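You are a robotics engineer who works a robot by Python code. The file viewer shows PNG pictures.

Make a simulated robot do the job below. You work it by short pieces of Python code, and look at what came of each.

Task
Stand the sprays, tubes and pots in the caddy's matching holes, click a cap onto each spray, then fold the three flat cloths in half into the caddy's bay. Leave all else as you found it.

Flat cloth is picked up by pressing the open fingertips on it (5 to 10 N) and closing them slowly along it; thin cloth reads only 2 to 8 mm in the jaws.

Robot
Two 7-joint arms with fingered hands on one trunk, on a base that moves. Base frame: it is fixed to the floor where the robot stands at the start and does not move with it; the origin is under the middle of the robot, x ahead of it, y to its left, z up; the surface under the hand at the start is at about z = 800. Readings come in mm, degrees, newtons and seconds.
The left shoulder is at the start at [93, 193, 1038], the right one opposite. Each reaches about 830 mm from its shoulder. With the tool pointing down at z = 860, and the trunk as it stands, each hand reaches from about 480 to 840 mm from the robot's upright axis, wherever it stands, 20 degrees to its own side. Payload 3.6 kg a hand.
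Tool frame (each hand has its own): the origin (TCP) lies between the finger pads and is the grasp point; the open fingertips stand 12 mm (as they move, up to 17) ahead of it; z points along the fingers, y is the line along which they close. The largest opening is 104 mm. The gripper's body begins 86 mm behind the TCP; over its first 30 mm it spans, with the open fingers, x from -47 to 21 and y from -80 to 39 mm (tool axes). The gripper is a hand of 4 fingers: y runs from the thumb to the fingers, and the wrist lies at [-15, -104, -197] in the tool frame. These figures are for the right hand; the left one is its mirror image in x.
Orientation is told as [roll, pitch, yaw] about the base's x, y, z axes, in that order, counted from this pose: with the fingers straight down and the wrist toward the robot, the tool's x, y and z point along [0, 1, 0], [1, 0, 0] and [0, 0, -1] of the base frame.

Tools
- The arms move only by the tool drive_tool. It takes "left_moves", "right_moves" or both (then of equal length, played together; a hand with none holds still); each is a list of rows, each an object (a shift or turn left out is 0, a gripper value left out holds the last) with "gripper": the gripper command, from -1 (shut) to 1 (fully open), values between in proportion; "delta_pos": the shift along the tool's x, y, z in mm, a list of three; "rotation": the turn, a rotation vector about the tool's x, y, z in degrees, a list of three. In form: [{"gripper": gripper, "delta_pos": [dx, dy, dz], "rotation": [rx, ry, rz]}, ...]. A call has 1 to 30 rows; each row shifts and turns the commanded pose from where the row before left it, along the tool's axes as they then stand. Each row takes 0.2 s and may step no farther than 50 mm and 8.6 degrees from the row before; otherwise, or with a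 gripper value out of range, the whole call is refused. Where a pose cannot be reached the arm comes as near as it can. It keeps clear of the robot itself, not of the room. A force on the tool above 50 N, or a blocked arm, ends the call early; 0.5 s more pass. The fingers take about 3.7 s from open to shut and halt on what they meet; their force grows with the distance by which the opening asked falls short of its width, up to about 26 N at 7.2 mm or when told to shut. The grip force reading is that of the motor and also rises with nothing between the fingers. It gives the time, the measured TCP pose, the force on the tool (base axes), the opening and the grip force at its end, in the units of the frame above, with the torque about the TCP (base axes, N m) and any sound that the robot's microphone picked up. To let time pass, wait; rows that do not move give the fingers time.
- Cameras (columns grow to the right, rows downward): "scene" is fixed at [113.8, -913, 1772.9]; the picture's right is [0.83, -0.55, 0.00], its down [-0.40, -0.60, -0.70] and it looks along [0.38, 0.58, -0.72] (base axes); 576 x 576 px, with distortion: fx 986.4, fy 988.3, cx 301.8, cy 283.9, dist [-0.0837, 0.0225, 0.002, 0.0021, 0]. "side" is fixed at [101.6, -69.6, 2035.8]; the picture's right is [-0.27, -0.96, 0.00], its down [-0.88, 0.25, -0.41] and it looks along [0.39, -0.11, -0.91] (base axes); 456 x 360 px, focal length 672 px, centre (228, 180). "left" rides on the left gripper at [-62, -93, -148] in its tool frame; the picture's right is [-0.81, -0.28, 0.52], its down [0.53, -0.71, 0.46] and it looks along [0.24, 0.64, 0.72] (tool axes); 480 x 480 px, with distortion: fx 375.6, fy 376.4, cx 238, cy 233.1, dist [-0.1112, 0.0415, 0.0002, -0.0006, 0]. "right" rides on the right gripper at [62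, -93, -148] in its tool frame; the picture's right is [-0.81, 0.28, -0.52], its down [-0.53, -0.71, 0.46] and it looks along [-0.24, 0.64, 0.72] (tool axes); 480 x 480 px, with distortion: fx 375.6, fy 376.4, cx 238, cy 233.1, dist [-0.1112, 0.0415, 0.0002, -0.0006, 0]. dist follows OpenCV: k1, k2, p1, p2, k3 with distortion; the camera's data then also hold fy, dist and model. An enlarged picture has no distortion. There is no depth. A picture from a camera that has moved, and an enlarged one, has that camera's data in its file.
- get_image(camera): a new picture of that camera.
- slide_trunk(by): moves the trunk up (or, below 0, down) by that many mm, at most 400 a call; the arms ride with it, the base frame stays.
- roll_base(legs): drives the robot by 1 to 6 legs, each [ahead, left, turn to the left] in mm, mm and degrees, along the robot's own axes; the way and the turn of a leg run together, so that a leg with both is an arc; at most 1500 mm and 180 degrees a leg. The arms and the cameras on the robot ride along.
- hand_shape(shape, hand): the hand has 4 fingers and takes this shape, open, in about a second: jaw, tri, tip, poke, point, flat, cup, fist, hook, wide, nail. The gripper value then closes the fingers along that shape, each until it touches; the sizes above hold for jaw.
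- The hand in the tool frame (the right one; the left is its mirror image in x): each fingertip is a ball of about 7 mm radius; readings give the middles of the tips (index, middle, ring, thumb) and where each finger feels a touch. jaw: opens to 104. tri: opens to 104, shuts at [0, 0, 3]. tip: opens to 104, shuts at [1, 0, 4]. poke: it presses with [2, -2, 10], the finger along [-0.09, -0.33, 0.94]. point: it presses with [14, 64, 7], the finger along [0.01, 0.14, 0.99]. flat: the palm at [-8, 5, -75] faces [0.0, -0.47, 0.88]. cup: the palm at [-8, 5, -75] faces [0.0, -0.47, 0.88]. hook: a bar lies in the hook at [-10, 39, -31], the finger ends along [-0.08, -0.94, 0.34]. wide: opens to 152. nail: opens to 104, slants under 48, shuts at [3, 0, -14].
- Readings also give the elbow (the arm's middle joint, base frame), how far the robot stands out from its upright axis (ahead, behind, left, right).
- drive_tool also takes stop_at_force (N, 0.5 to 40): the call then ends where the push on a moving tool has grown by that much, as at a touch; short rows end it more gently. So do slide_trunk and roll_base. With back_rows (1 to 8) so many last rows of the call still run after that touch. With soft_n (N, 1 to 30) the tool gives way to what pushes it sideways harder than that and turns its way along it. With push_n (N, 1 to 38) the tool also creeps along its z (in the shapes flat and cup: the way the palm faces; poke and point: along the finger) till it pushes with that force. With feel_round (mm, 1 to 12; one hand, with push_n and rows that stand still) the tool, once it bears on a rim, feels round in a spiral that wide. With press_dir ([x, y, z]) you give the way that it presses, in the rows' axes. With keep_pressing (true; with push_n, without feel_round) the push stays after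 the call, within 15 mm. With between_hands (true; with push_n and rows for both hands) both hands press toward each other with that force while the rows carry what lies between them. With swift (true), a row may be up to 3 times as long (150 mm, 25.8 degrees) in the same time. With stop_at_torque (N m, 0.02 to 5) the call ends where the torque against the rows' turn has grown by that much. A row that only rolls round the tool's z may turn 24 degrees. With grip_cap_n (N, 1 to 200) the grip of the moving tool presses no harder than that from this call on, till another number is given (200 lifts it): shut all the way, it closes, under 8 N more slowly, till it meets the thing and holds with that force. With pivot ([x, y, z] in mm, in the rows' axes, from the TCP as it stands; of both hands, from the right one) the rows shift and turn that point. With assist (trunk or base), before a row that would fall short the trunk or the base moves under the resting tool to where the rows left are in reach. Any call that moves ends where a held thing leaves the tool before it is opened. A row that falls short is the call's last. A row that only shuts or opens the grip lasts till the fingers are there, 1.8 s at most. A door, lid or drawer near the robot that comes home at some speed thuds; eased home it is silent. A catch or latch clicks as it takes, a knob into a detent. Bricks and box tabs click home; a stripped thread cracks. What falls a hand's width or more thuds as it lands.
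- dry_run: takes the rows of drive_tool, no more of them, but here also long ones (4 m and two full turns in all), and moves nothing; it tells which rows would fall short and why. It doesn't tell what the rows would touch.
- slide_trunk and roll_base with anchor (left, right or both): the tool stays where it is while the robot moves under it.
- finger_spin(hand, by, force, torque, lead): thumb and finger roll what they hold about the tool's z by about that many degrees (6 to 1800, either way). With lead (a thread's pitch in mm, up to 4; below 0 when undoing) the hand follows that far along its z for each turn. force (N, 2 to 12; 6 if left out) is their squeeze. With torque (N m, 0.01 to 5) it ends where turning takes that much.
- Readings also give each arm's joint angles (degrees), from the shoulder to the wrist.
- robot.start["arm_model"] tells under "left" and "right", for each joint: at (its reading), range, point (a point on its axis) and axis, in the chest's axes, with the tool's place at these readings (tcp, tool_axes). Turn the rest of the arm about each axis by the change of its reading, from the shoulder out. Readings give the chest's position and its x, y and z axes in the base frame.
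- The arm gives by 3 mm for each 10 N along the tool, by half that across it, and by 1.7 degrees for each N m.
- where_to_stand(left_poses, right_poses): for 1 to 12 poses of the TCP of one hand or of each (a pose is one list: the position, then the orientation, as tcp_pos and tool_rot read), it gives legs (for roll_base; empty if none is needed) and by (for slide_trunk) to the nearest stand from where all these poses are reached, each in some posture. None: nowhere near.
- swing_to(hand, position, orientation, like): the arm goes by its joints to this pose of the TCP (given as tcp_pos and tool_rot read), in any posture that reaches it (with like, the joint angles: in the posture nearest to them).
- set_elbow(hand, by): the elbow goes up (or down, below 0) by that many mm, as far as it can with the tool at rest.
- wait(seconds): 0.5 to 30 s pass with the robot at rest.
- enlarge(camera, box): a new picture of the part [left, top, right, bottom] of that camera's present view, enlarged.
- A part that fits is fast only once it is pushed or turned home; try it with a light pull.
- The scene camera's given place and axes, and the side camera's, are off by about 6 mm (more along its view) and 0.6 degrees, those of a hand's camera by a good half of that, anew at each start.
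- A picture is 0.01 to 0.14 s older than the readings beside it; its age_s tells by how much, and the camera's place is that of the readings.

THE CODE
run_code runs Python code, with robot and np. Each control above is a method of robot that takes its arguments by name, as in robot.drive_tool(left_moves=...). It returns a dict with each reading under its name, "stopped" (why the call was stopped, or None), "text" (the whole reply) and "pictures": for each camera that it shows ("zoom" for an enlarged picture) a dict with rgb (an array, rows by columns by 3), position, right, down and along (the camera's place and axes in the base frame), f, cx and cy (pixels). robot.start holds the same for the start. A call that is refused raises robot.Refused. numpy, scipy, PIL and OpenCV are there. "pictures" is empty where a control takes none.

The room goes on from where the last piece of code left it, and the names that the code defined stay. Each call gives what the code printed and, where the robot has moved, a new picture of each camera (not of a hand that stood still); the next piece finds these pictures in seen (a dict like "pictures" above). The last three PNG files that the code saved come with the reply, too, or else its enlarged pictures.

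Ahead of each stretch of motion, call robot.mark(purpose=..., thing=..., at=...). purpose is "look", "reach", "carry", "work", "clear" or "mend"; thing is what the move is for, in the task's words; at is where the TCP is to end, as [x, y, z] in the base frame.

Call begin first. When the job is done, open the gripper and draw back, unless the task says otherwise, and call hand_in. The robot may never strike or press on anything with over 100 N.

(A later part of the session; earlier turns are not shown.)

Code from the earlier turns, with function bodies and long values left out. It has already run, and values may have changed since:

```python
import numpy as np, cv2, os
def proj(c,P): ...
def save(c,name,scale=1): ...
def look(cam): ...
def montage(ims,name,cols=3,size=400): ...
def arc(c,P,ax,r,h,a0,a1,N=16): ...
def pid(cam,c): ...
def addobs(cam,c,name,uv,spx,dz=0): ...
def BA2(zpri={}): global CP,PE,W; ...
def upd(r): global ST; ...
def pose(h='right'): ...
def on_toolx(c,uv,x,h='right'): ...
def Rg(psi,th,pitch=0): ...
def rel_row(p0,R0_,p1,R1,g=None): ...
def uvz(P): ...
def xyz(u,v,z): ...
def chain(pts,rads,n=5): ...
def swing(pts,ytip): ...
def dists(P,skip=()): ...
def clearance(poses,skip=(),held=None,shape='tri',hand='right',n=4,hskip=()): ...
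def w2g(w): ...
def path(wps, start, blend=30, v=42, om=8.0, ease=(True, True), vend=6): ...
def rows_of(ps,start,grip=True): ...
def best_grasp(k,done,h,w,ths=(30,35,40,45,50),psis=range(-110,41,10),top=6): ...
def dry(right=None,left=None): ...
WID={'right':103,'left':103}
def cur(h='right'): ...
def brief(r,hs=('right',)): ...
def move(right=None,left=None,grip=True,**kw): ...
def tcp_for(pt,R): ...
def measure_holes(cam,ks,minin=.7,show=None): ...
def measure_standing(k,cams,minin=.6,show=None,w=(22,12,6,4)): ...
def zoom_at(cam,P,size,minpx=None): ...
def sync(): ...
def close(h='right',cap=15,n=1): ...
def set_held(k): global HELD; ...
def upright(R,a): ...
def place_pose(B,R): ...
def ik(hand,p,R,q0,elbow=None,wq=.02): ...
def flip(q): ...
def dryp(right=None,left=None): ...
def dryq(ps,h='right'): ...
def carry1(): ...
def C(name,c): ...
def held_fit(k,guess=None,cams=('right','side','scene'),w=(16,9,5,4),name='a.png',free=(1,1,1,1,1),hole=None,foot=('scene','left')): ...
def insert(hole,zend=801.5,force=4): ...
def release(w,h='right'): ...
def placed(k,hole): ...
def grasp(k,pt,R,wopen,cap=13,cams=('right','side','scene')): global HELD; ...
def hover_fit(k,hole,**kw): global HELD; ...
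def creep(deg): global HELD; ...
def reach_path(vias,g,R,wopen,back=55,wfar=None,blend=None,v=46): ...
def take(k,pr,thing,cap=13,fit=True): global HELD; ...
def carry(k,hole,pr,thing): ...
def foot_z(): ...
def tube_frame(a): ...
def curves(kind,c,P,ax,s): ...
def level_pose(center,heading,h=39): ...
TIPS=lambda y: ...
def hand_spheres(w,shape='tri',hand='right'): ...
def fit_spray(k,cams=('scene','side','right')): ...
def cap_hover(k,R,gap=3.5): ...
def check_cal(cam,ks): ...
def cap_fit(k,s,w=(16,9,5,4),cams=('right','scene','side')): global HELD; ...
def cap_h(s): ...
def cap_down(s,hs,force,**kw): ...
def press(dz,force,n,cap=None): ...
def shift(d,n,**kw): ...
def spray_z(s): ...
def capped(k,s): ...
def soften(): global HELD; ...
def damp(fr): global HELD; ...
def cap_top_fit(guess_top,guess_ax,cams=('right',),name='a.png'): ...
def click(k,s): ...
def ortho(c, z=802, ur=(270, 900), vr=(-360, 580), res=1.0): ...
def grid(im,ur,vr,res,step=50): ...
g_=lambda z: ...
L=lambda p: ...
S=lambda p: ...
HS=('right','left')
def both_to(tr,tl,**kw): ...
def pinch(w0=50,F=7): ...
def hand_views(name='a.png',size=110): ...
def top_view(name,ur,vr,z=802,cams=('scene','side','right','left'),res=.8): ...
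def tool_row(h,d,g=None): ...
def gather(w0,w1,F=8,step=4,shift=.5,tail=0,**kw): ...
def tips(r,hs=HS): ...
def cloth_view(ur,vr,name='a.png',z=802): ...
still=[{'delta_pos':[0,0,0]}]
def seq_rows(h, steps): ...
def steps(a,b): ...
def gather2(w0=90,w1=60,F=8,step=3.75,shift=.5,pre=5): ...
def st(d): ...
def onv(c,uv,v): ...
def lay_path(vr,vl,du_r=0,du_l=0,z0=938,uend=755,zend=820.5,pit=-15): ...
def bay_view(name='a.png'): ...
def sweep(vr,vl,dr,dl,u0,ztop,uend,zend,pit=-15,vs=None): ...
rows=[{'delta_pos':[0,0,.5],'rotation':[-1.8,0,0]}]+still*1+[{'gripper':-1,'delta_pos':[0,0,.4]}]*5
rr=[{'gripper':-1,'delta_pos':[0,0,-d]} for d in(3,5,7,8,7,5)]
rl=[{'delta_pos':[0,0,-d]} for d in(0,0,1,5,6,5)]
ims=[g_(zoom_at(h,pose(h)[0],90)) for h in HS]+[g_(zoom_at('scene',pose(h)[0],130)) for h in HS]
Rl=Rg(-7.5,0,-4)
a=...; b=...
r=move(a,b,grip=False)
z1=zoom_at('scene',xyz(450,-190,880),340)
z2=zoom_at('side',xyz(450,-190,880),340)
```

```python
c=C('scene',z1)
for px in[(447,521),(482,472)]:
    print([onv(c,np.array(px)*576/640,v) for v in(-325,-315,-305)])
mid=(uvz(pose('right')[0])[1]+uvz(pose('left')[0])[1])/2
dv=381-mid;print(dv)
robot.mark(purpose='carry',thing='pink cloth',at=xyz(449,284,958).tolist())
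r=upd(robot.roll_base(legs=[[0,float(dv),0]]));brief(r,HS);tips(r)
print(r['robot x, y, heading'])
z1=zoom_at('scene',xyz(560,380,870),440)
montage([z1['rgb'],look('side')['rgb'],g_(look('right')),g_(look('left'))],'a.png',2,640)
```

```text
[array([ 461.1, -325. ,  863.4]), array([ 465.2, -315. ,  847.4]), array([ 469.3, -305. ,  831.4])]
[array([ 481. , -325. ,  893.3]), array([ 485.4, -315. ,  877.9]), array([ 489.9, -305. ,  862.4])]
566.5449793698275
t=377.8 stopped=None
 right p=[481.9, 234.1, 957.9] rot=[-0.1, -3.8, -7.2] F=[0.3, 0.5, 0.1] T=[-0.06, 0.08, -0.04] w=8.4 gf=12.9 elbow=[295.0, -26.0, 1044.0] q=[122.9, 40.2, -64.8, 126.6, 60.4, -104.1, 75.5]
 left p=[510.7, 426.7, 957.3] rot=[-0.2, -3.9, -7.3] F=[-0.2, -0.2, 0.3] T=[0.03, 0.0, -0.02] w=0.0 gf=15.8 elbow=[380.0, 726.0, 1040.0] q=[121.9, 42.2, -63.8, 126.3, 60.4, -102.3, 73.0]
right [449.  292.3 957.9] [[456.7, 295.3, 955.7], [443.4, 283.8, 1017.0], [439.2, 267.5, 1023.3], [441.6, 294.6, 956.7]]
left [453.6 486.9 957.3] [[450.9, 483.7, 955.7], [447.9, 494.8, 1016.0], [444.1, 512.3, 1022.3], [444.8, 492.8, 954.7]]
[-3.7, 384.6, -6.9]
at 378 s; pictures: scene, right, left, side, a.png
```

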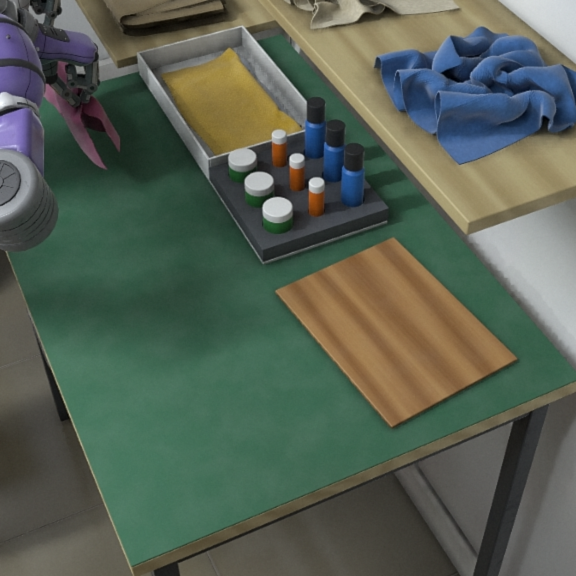

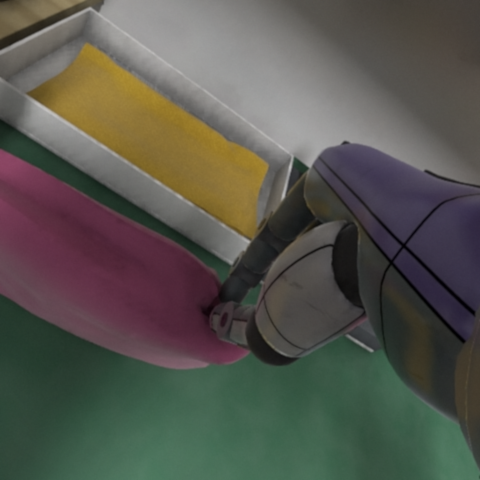

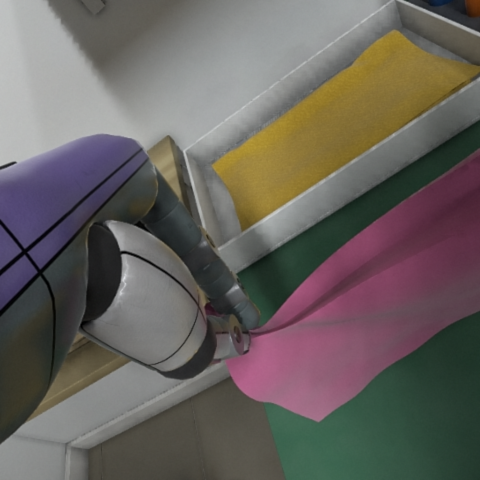

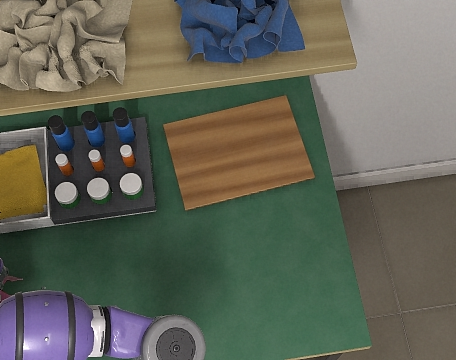

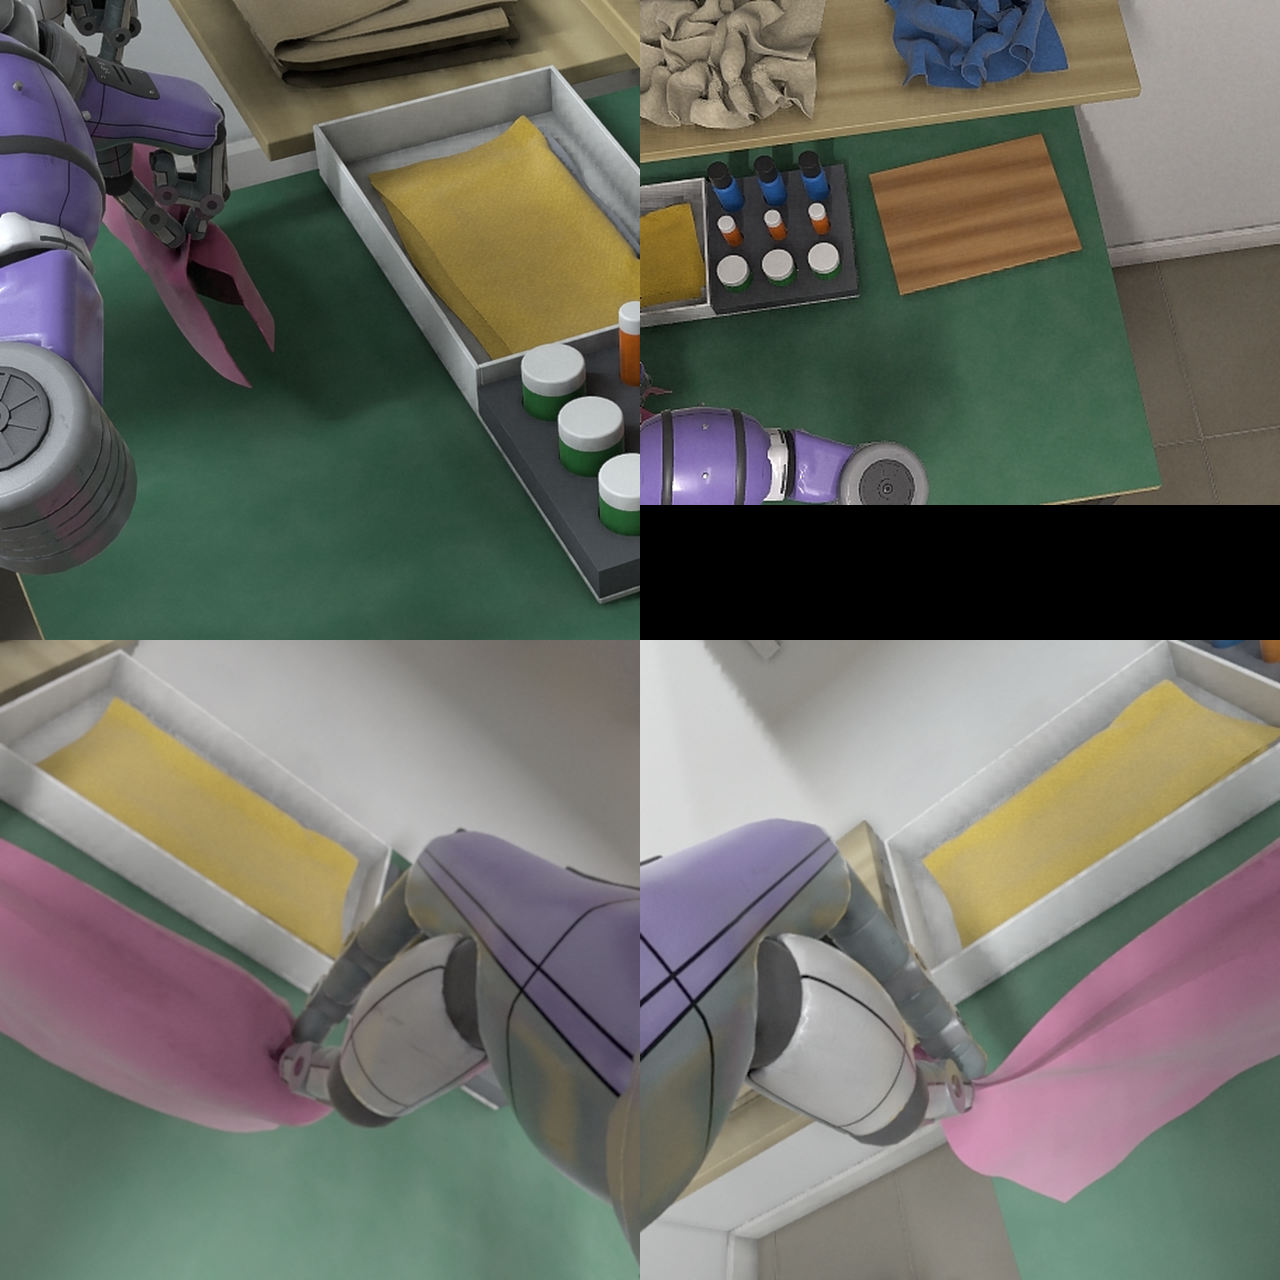

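```python
c=C('scene',z1)
for px in[(251,387),(274,351)]:
    print([onv(c,np.array(px)*576/640,292.3+v) for v in(-42.3,-32.3,-22.3)])
cr,cl=C('right',look('right')),C('left',look('left'))
ur,vr=(600,820),(210,555)
ims=[grid(ortho(cc,zz,ur,vr,.55),ur,vr,.55) for zz in(818,830) for cc in(C('scene',zoom_at('scene',xyz(700,380,815),400)),cr)]
montage(ims,'a.png',2,650)
```

```text
[array([462.5, 250. , 859.2]), array([464.5, 260. , 851.2]), array([466.6, 270. , 843.2])]
[array([481.5, 250. , 882.4]), array([483.7, 260. , 874.6]), array([485.9, 270. , 866.8])]
at 378 s; pictures: a.png
```

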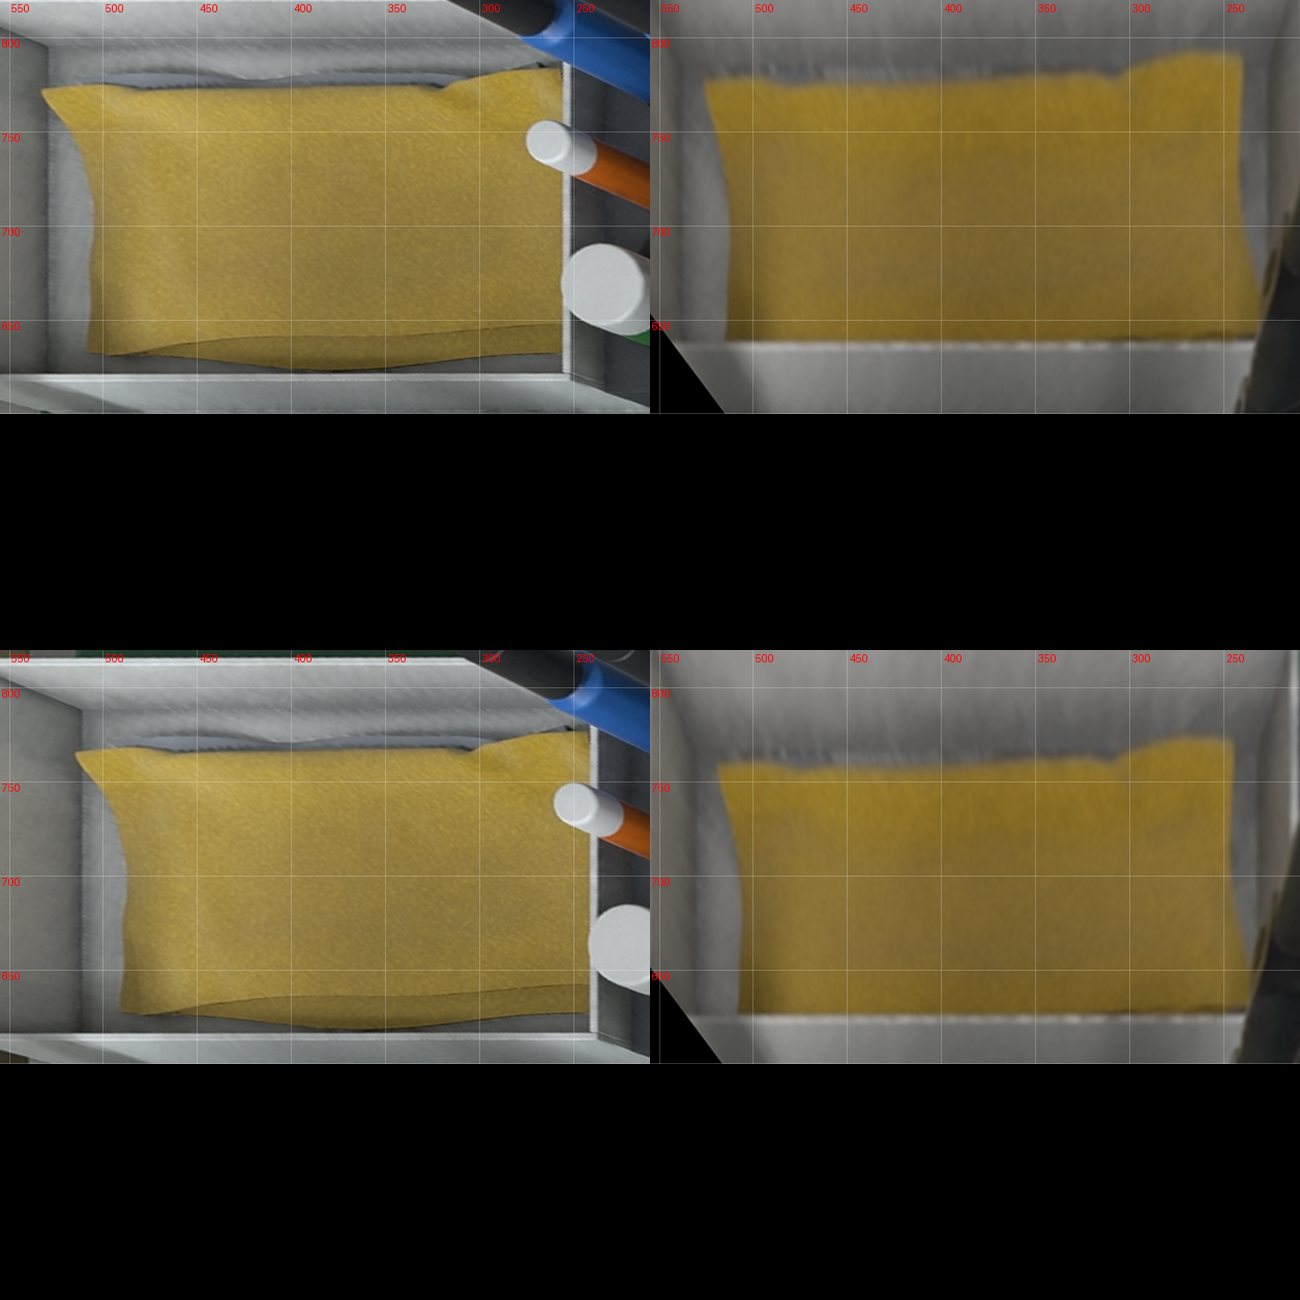

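```python
def lay2(vr,vl,dr,dl,uend,zend,pit=-15):
    W=[(565,931,pit*.8),(672,882,pit),(uend-24,zend+18,pit),(uend,zend,pit)]
    return both_to([(xyz(u+dr,vr,z),Rg(-7.15,0,p),0) for u,z,p in W],[(xyz(u+dl,vl,z),Rg(-7.15,0,p),0) for u,z,p in W],blend=[50,30,12],v=19,vend=4)
a,b=lay2(285.5,480.3,0,5,747,837)
print(len(a),dryp(a,b))
print(clearance([(p,R,4) for p,R,_ in a],shape='tri',hand='right',n=4),clearance([(p,R,4) for p,R,_ in b],shape='tri',hand='left',n=4))
robot.mark(purpose='carry',thing='pink cloth',at=a[-1][0].tolist())
r=move(a,b,grip=False);tips(r)
def bay_view(name='a.png',z=820):
    z1=zoom_at('scene',xyz(700,380,815),400)
    ur,vr=(570,830),(200,560)
    ims=[z1['rgb'],grid(ortho(C('scene',z1),z,ur,vr,.55),ur,vr,.55)]+[grid(ortho(C(n,look(n)),z,ur,vr,.55),ur,vr,.55) for n in('left','right')]
    montage(ims,name,2,680)
bay_view()
```

```text
every row is in reach
20 True
[(23, 'bayF', 'middle'), (24, 'table', 'thumb'), (38, 'bayR', 'ring'), (42, 'bayN', 'thumb')] [(19, 'bayF', 'middle'), (24, 'table', 'thumb'), (37, 'bayL', 'ring'), (44, 'bayN', 'thumb')]
t=380.8 stopped=stopped in row 11 (right hand): the held thing left the tool; the commanded pose is now the measured one
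 right p=[651.8, 205.9, 905.5] rot=[0.0, -13.5, -7.3] F=[0.5, 0.0, 0.3] T=[-0.02, 0.08, -0.02] w=0.0 gf=8.1 elbow=[314.0, 1.0, 1007.0] q=[116.0, 34.1, -71.4, 96.8, 39.8, -77.8, 60.2]
 left p=[681.4, 399.2, 905.1] rot=[0.1, -13.4, -7.3] F=[-0.3, -0.1, 0.5] T=[0.0, 0.0, 0.01] w=0.0 gf=3.1 elbow=[400.0, 678.0, 1004.0] q=[115.5, 32.7, -70.5, 94.8, 39.5, -77.3, 58.6]
  left joints allow a turn about the tool's z of: [110.0, -110.0]
  right joints allow a turn about the tool's z of: [110.0, -110.0]
  stopped in row 11 (right hand): the held thing left the tool; the commanded pose is now the measured one
right [621.1 285.4 905.5] [[627.9, 287.6, 901.9], [605.5, 276.7, 950.1], [600.9, 260.2, 956.5], [615.0, 285.2, 900.6]]
left [626.4 480.9 905.1] [[618.4, 477.5, 905.1], [610.4, 488.8, 959.9], [606.1, 505.7, 966.2], [627.3, 487.3, 904.8]]
at 381 s; pictures: scene, right, left, side, a.png
```

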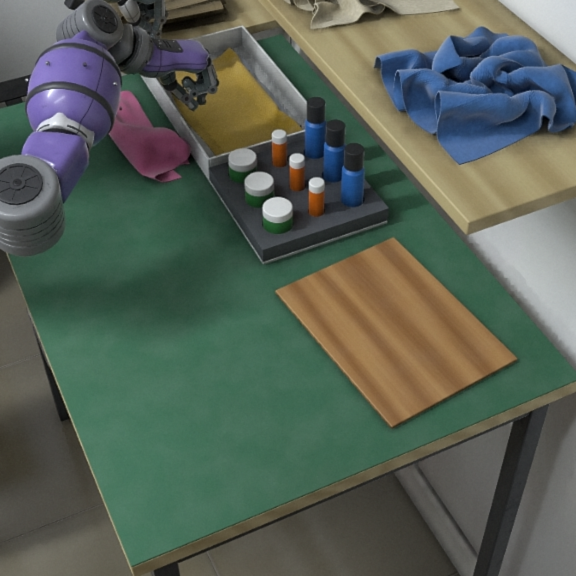

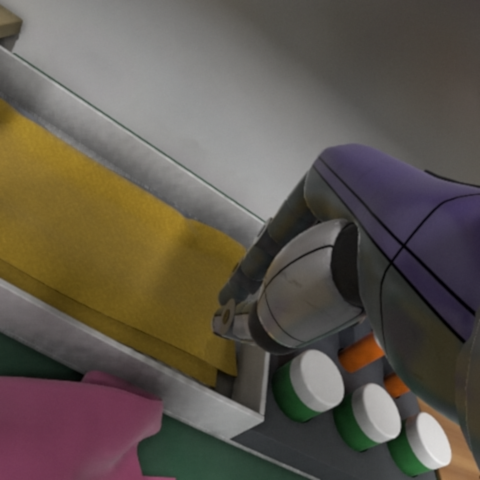

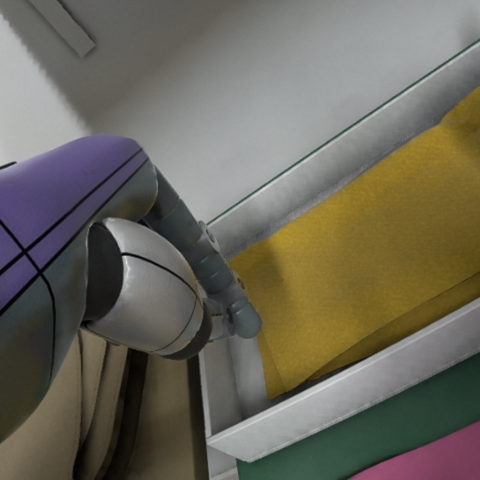

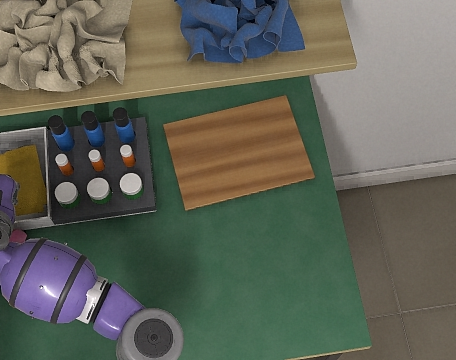

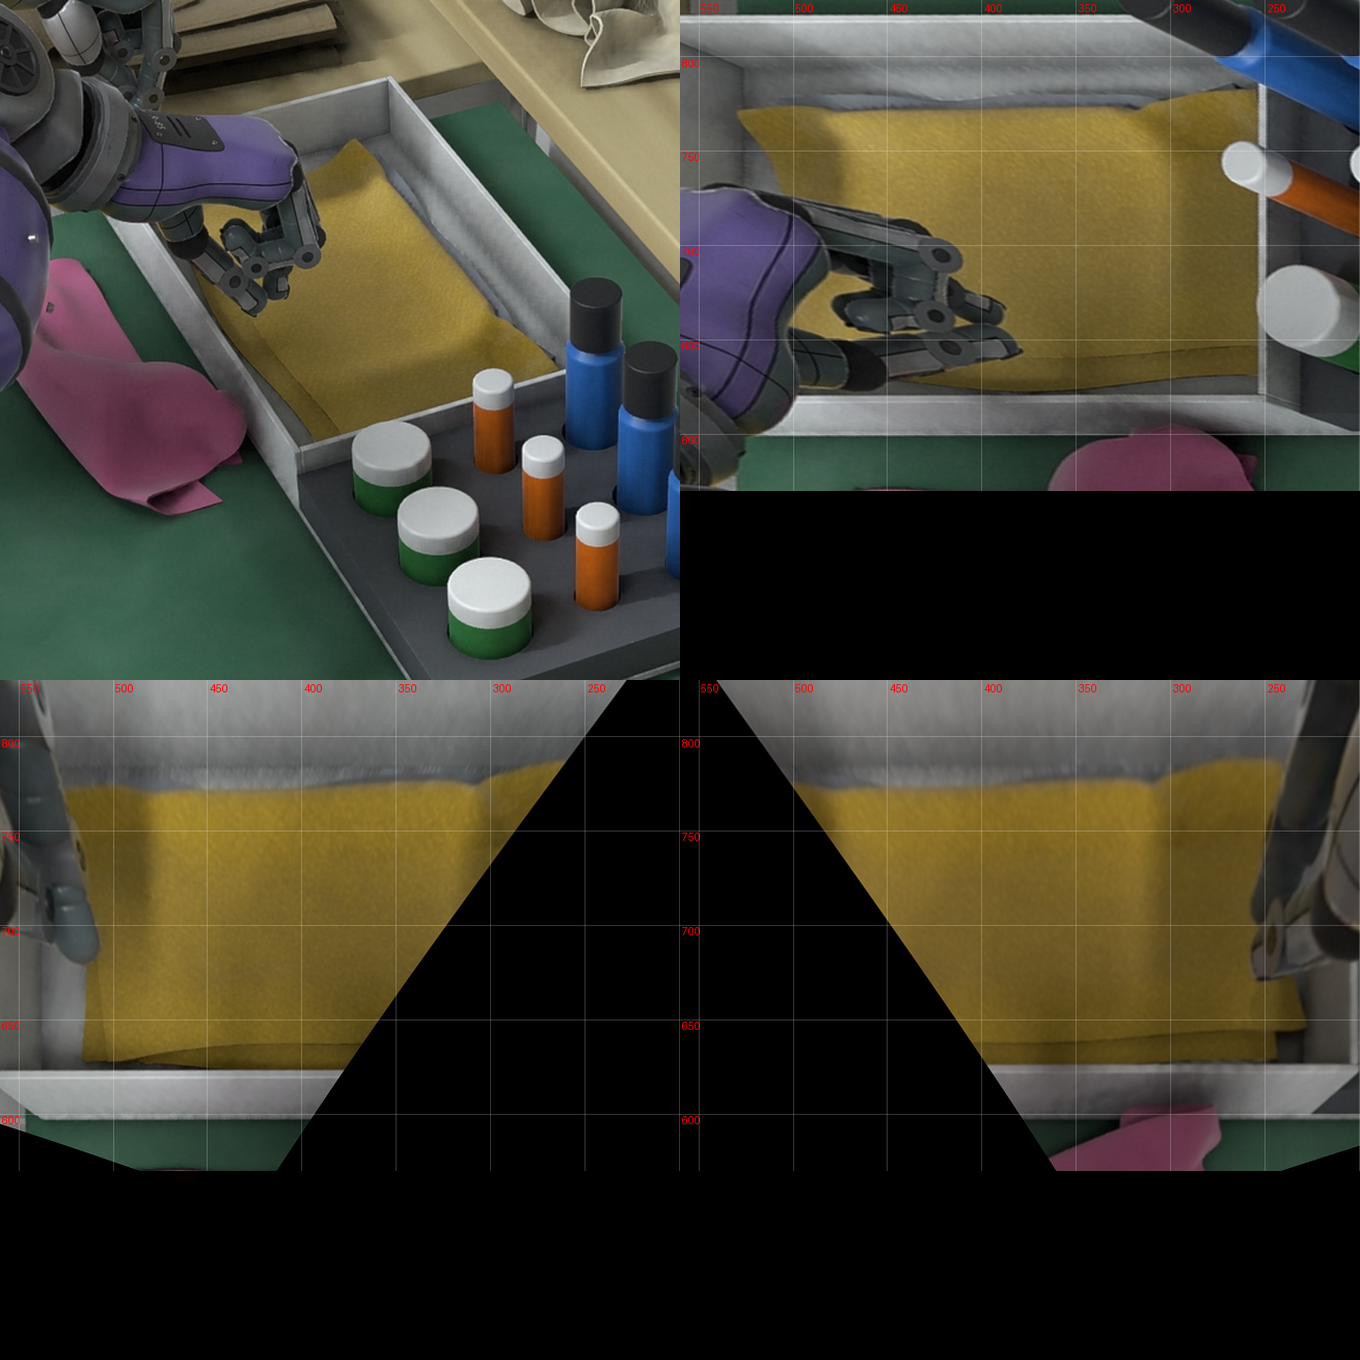

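```python
ims=[]
for n in('scene','side','right','left'):
    z=zoom_at(n,xyz(545,380,810),330)
    if z is not None: ims.append(g_(z))
montage(ims,'a.png',2,700)
cloth_view((400,620),(220,560),'b.png',z=805)
```

```text
at 381 s; pictures: a.png, b.png
```

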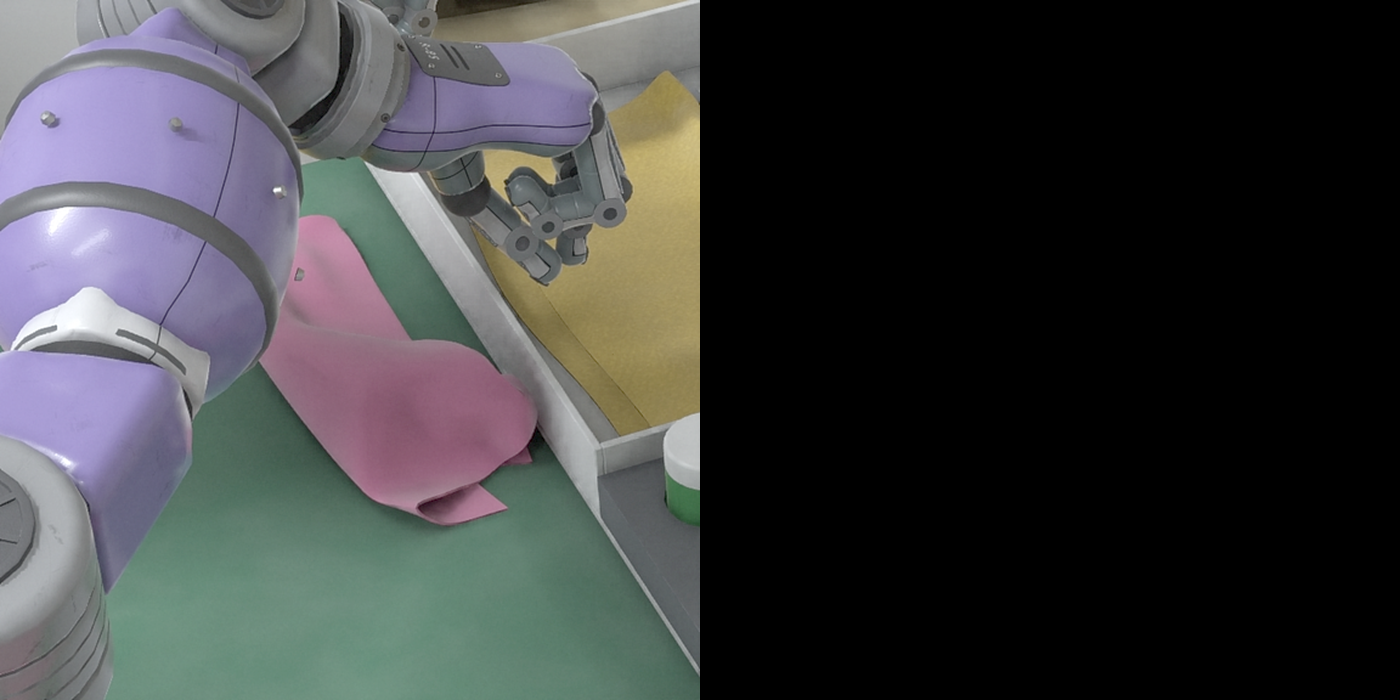

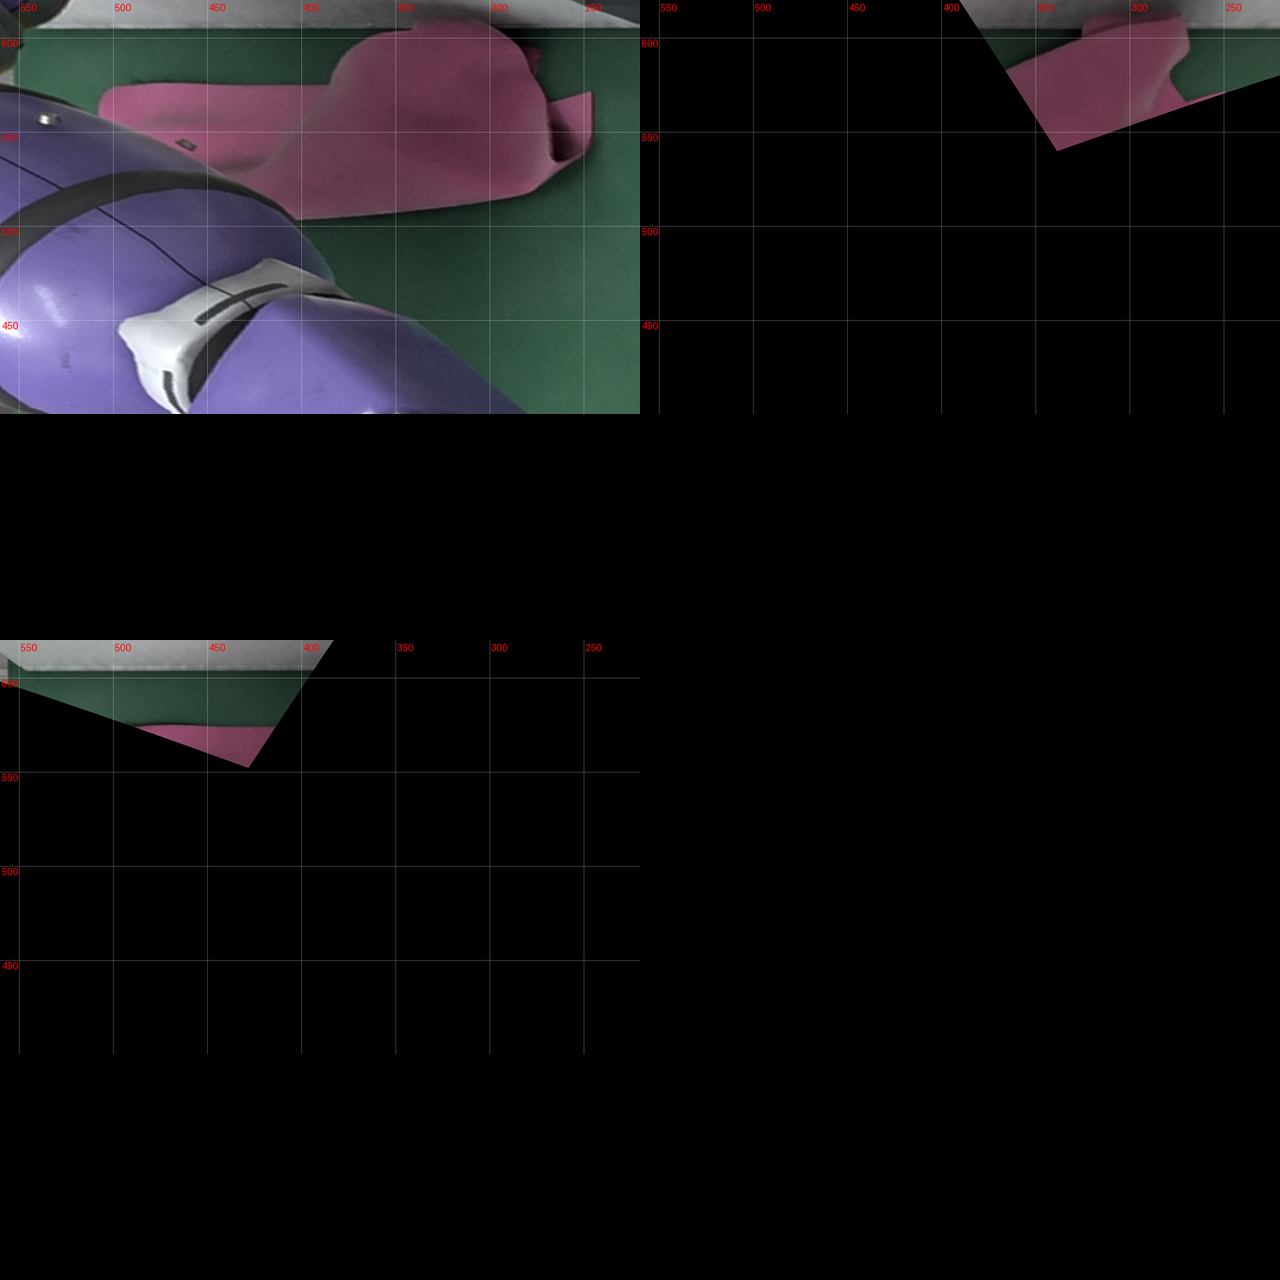

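```python
Rh=Rg(-7.15,0,-3)
WID.update(right=0,left=0)
a,b=both_to([(xyz(450,270,925),Rh,45)],[(xyz(450,500,925),Rh,45)],v=30,vend=6)
print(len(a),dryp(a,b))
robot.mark(purpose='mend',thing='pink cloth',at=a[-1][0].tolist())
r=move(a,b,grip_cap_n=200);tips(r)
ims=[]
for n in('scene','right','left'):
    z=zoom_at(n,xyz(545,380,810),330)
    if z is not None: ims.append(g_(z))
montage(ims,'a.png',2,700)
cloth_view((420,630),(220,560),'b.png',z=806)
```

```text
every row is in reach
8 True
t=382.9 stopped=None
 right p=[479.8, 212.1, 925.3] rot=[0.1, -3.2, -7.2] F=[-0.2, 0.3, -0.1] T=[-0.04, -0.02, -0.04] w=45.1 gf=0.1 elbow=[273.0, -46.0, 1020.0] q=[117.0, 45.4, -64.5, 129.3, 56.9, -100.4, 73.3]
 left p=[508.4, 440.5, 924.5] rot=[0.0, -3.2, -7.4] F=[-0.2, 0.0, 0.4] T=[0.0, 0.01, 0.0] w=42.6 gf=0.0 elbow=[369.0, 740.0, 1016.0] q=[115.9, 45.3, -63.4, 129.2, 56.5, -100.5, 72.0]
  left joints allow a turn about the tool's z of: [230.0, -130.0]
  right joints allow a turn about the tool's z of: [130.0, -230.0]
right [449.7 270.2 925.3] [[479.9, 270.0, 922.1], [442.3, 261.3, 971.9], [439.7, 245.0, 979.8], [419.5, 269.5, 920.4]]
left [449.6 500.4 924.5] [[480.0, 499.8, 922.9], [442.8, 508.9, 972.0], [440.1, 525.9, 978.6], [419.6, 500.3, 919.9]]
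at 383 s; pictures: scene, right, left, side, a.png, b.png
```

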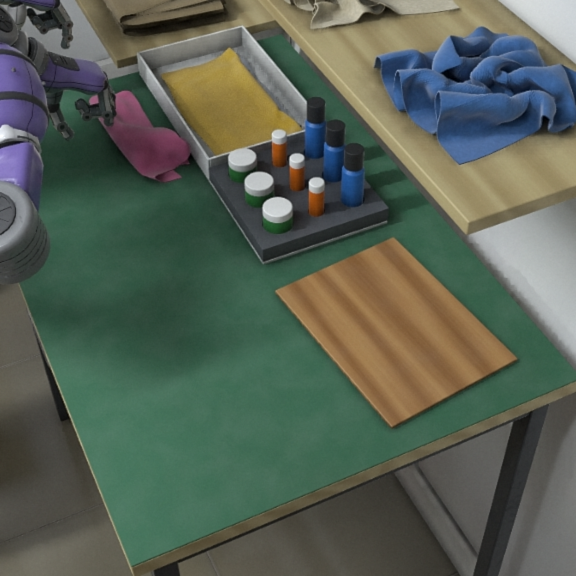

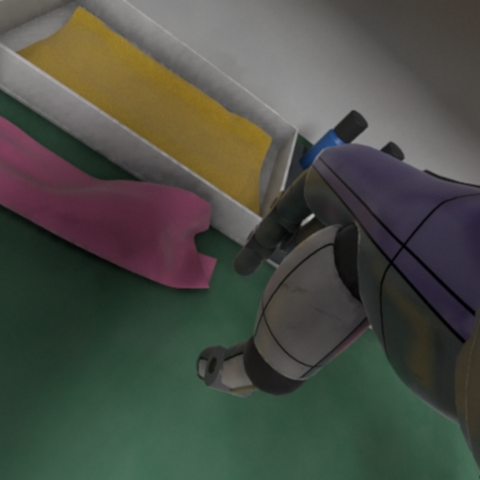

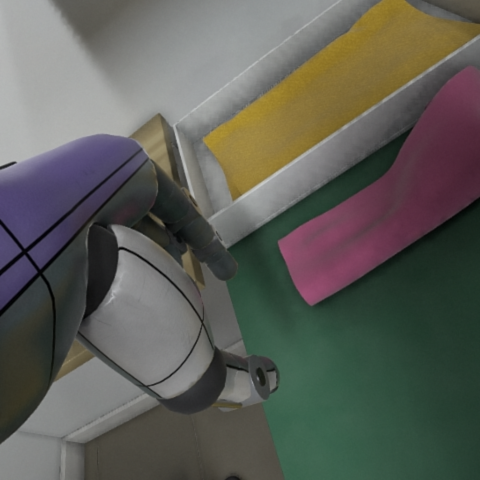

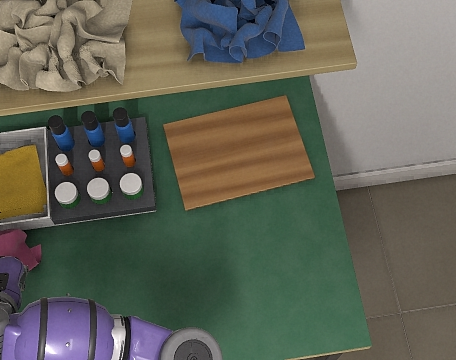

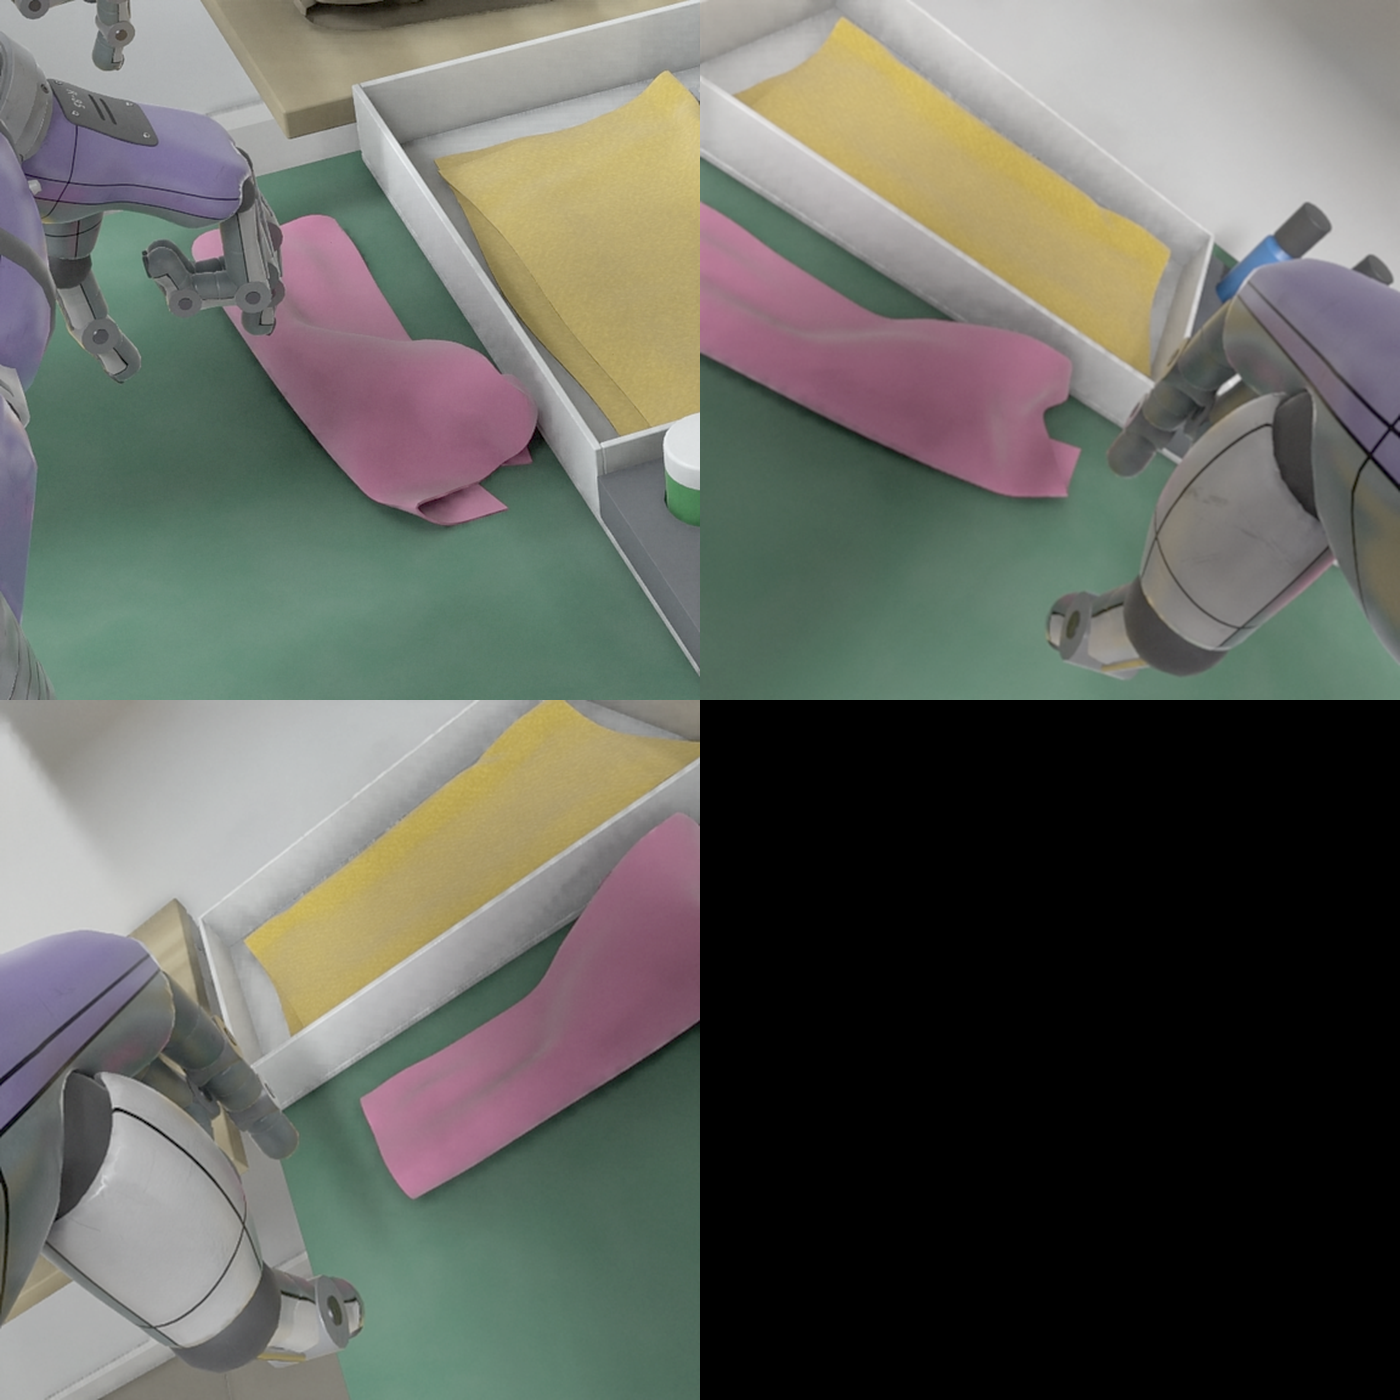

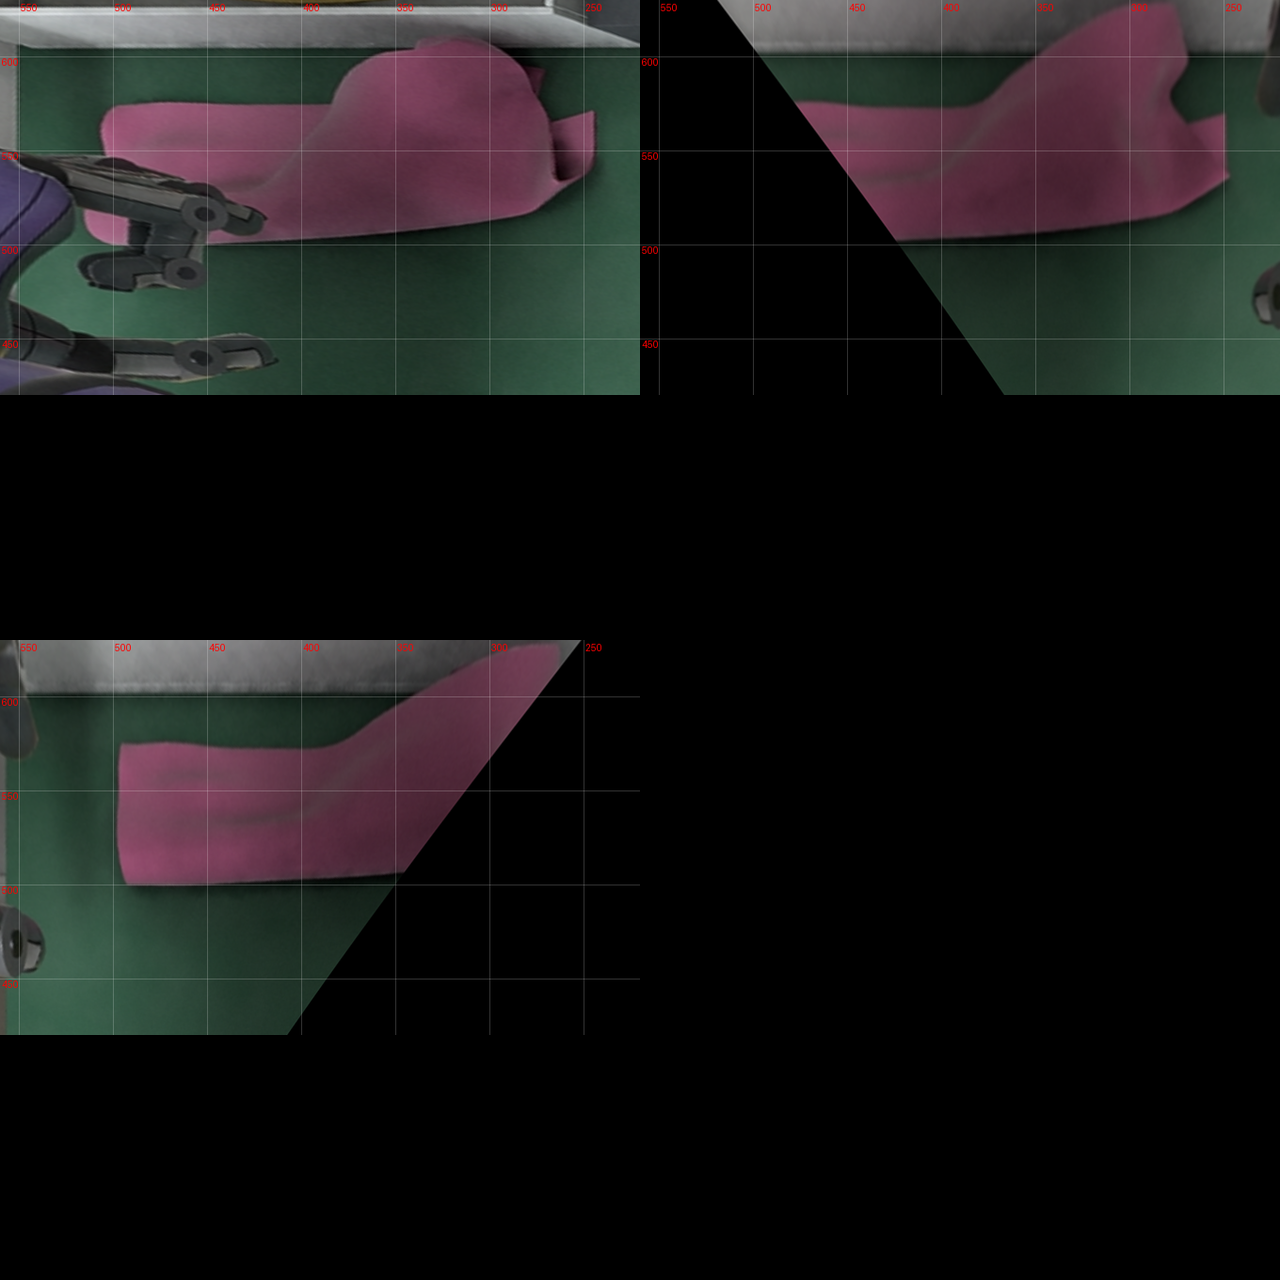

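```python
zs=zoom_at('scene',pose('right')[0]+[0,0,35],130);cS=C('scene',zs)
im=cv2.resize(g_(zs),(900,900));p,R=pose('right')[:2]
for x,col in((-37,(255,255,0)),):
    for y in range(-40,61,20):
        for z in range(-80,21,20):
            q=proj(cS,p+R@np.array([x,y,z]))[0]*900/576;cv2.circle(im,(int(q[0]),int(q[1])),3,col,-1);cv2.putText(im,'%d,%d'%(y,z),(int(q[0])+3,int(q[1])-3),0,.4,col,1)
save(im,'a.png')
# visual hull of the pink cloth from the three views
P0=xyz(555,380,812)
views=[]
for n in('scene','right','left','side'):
    z=zoom_at(n,P0 if n!='side' else xyz(560,300,812),340 if n!='side' else 160)
    if z is None: continue
    c=C(n,z);o=z['rgb'].astype(int);hsv=cv2.cvtColor(z['rgb'],cv2.COLOR_RGB2HSV)
    pink=(o[...,0]>o[...,1]*1.25)&(o[...,0]>o[...,2]*1.05)&(o[...,2]>o[...,1]*.95)
    views.append((n,c,pink))
ims=[]
for n,c,pk in views:
    i=g_(c).copy();e=cv2.Canny(pk.astype(np.uint8)*255,50,100)>0;i[e]=(255,255,0);ims.append(i)
montage(ims,'b.png',2,700)
```

```text
at 383 s; pictures: a.png, b.png
```

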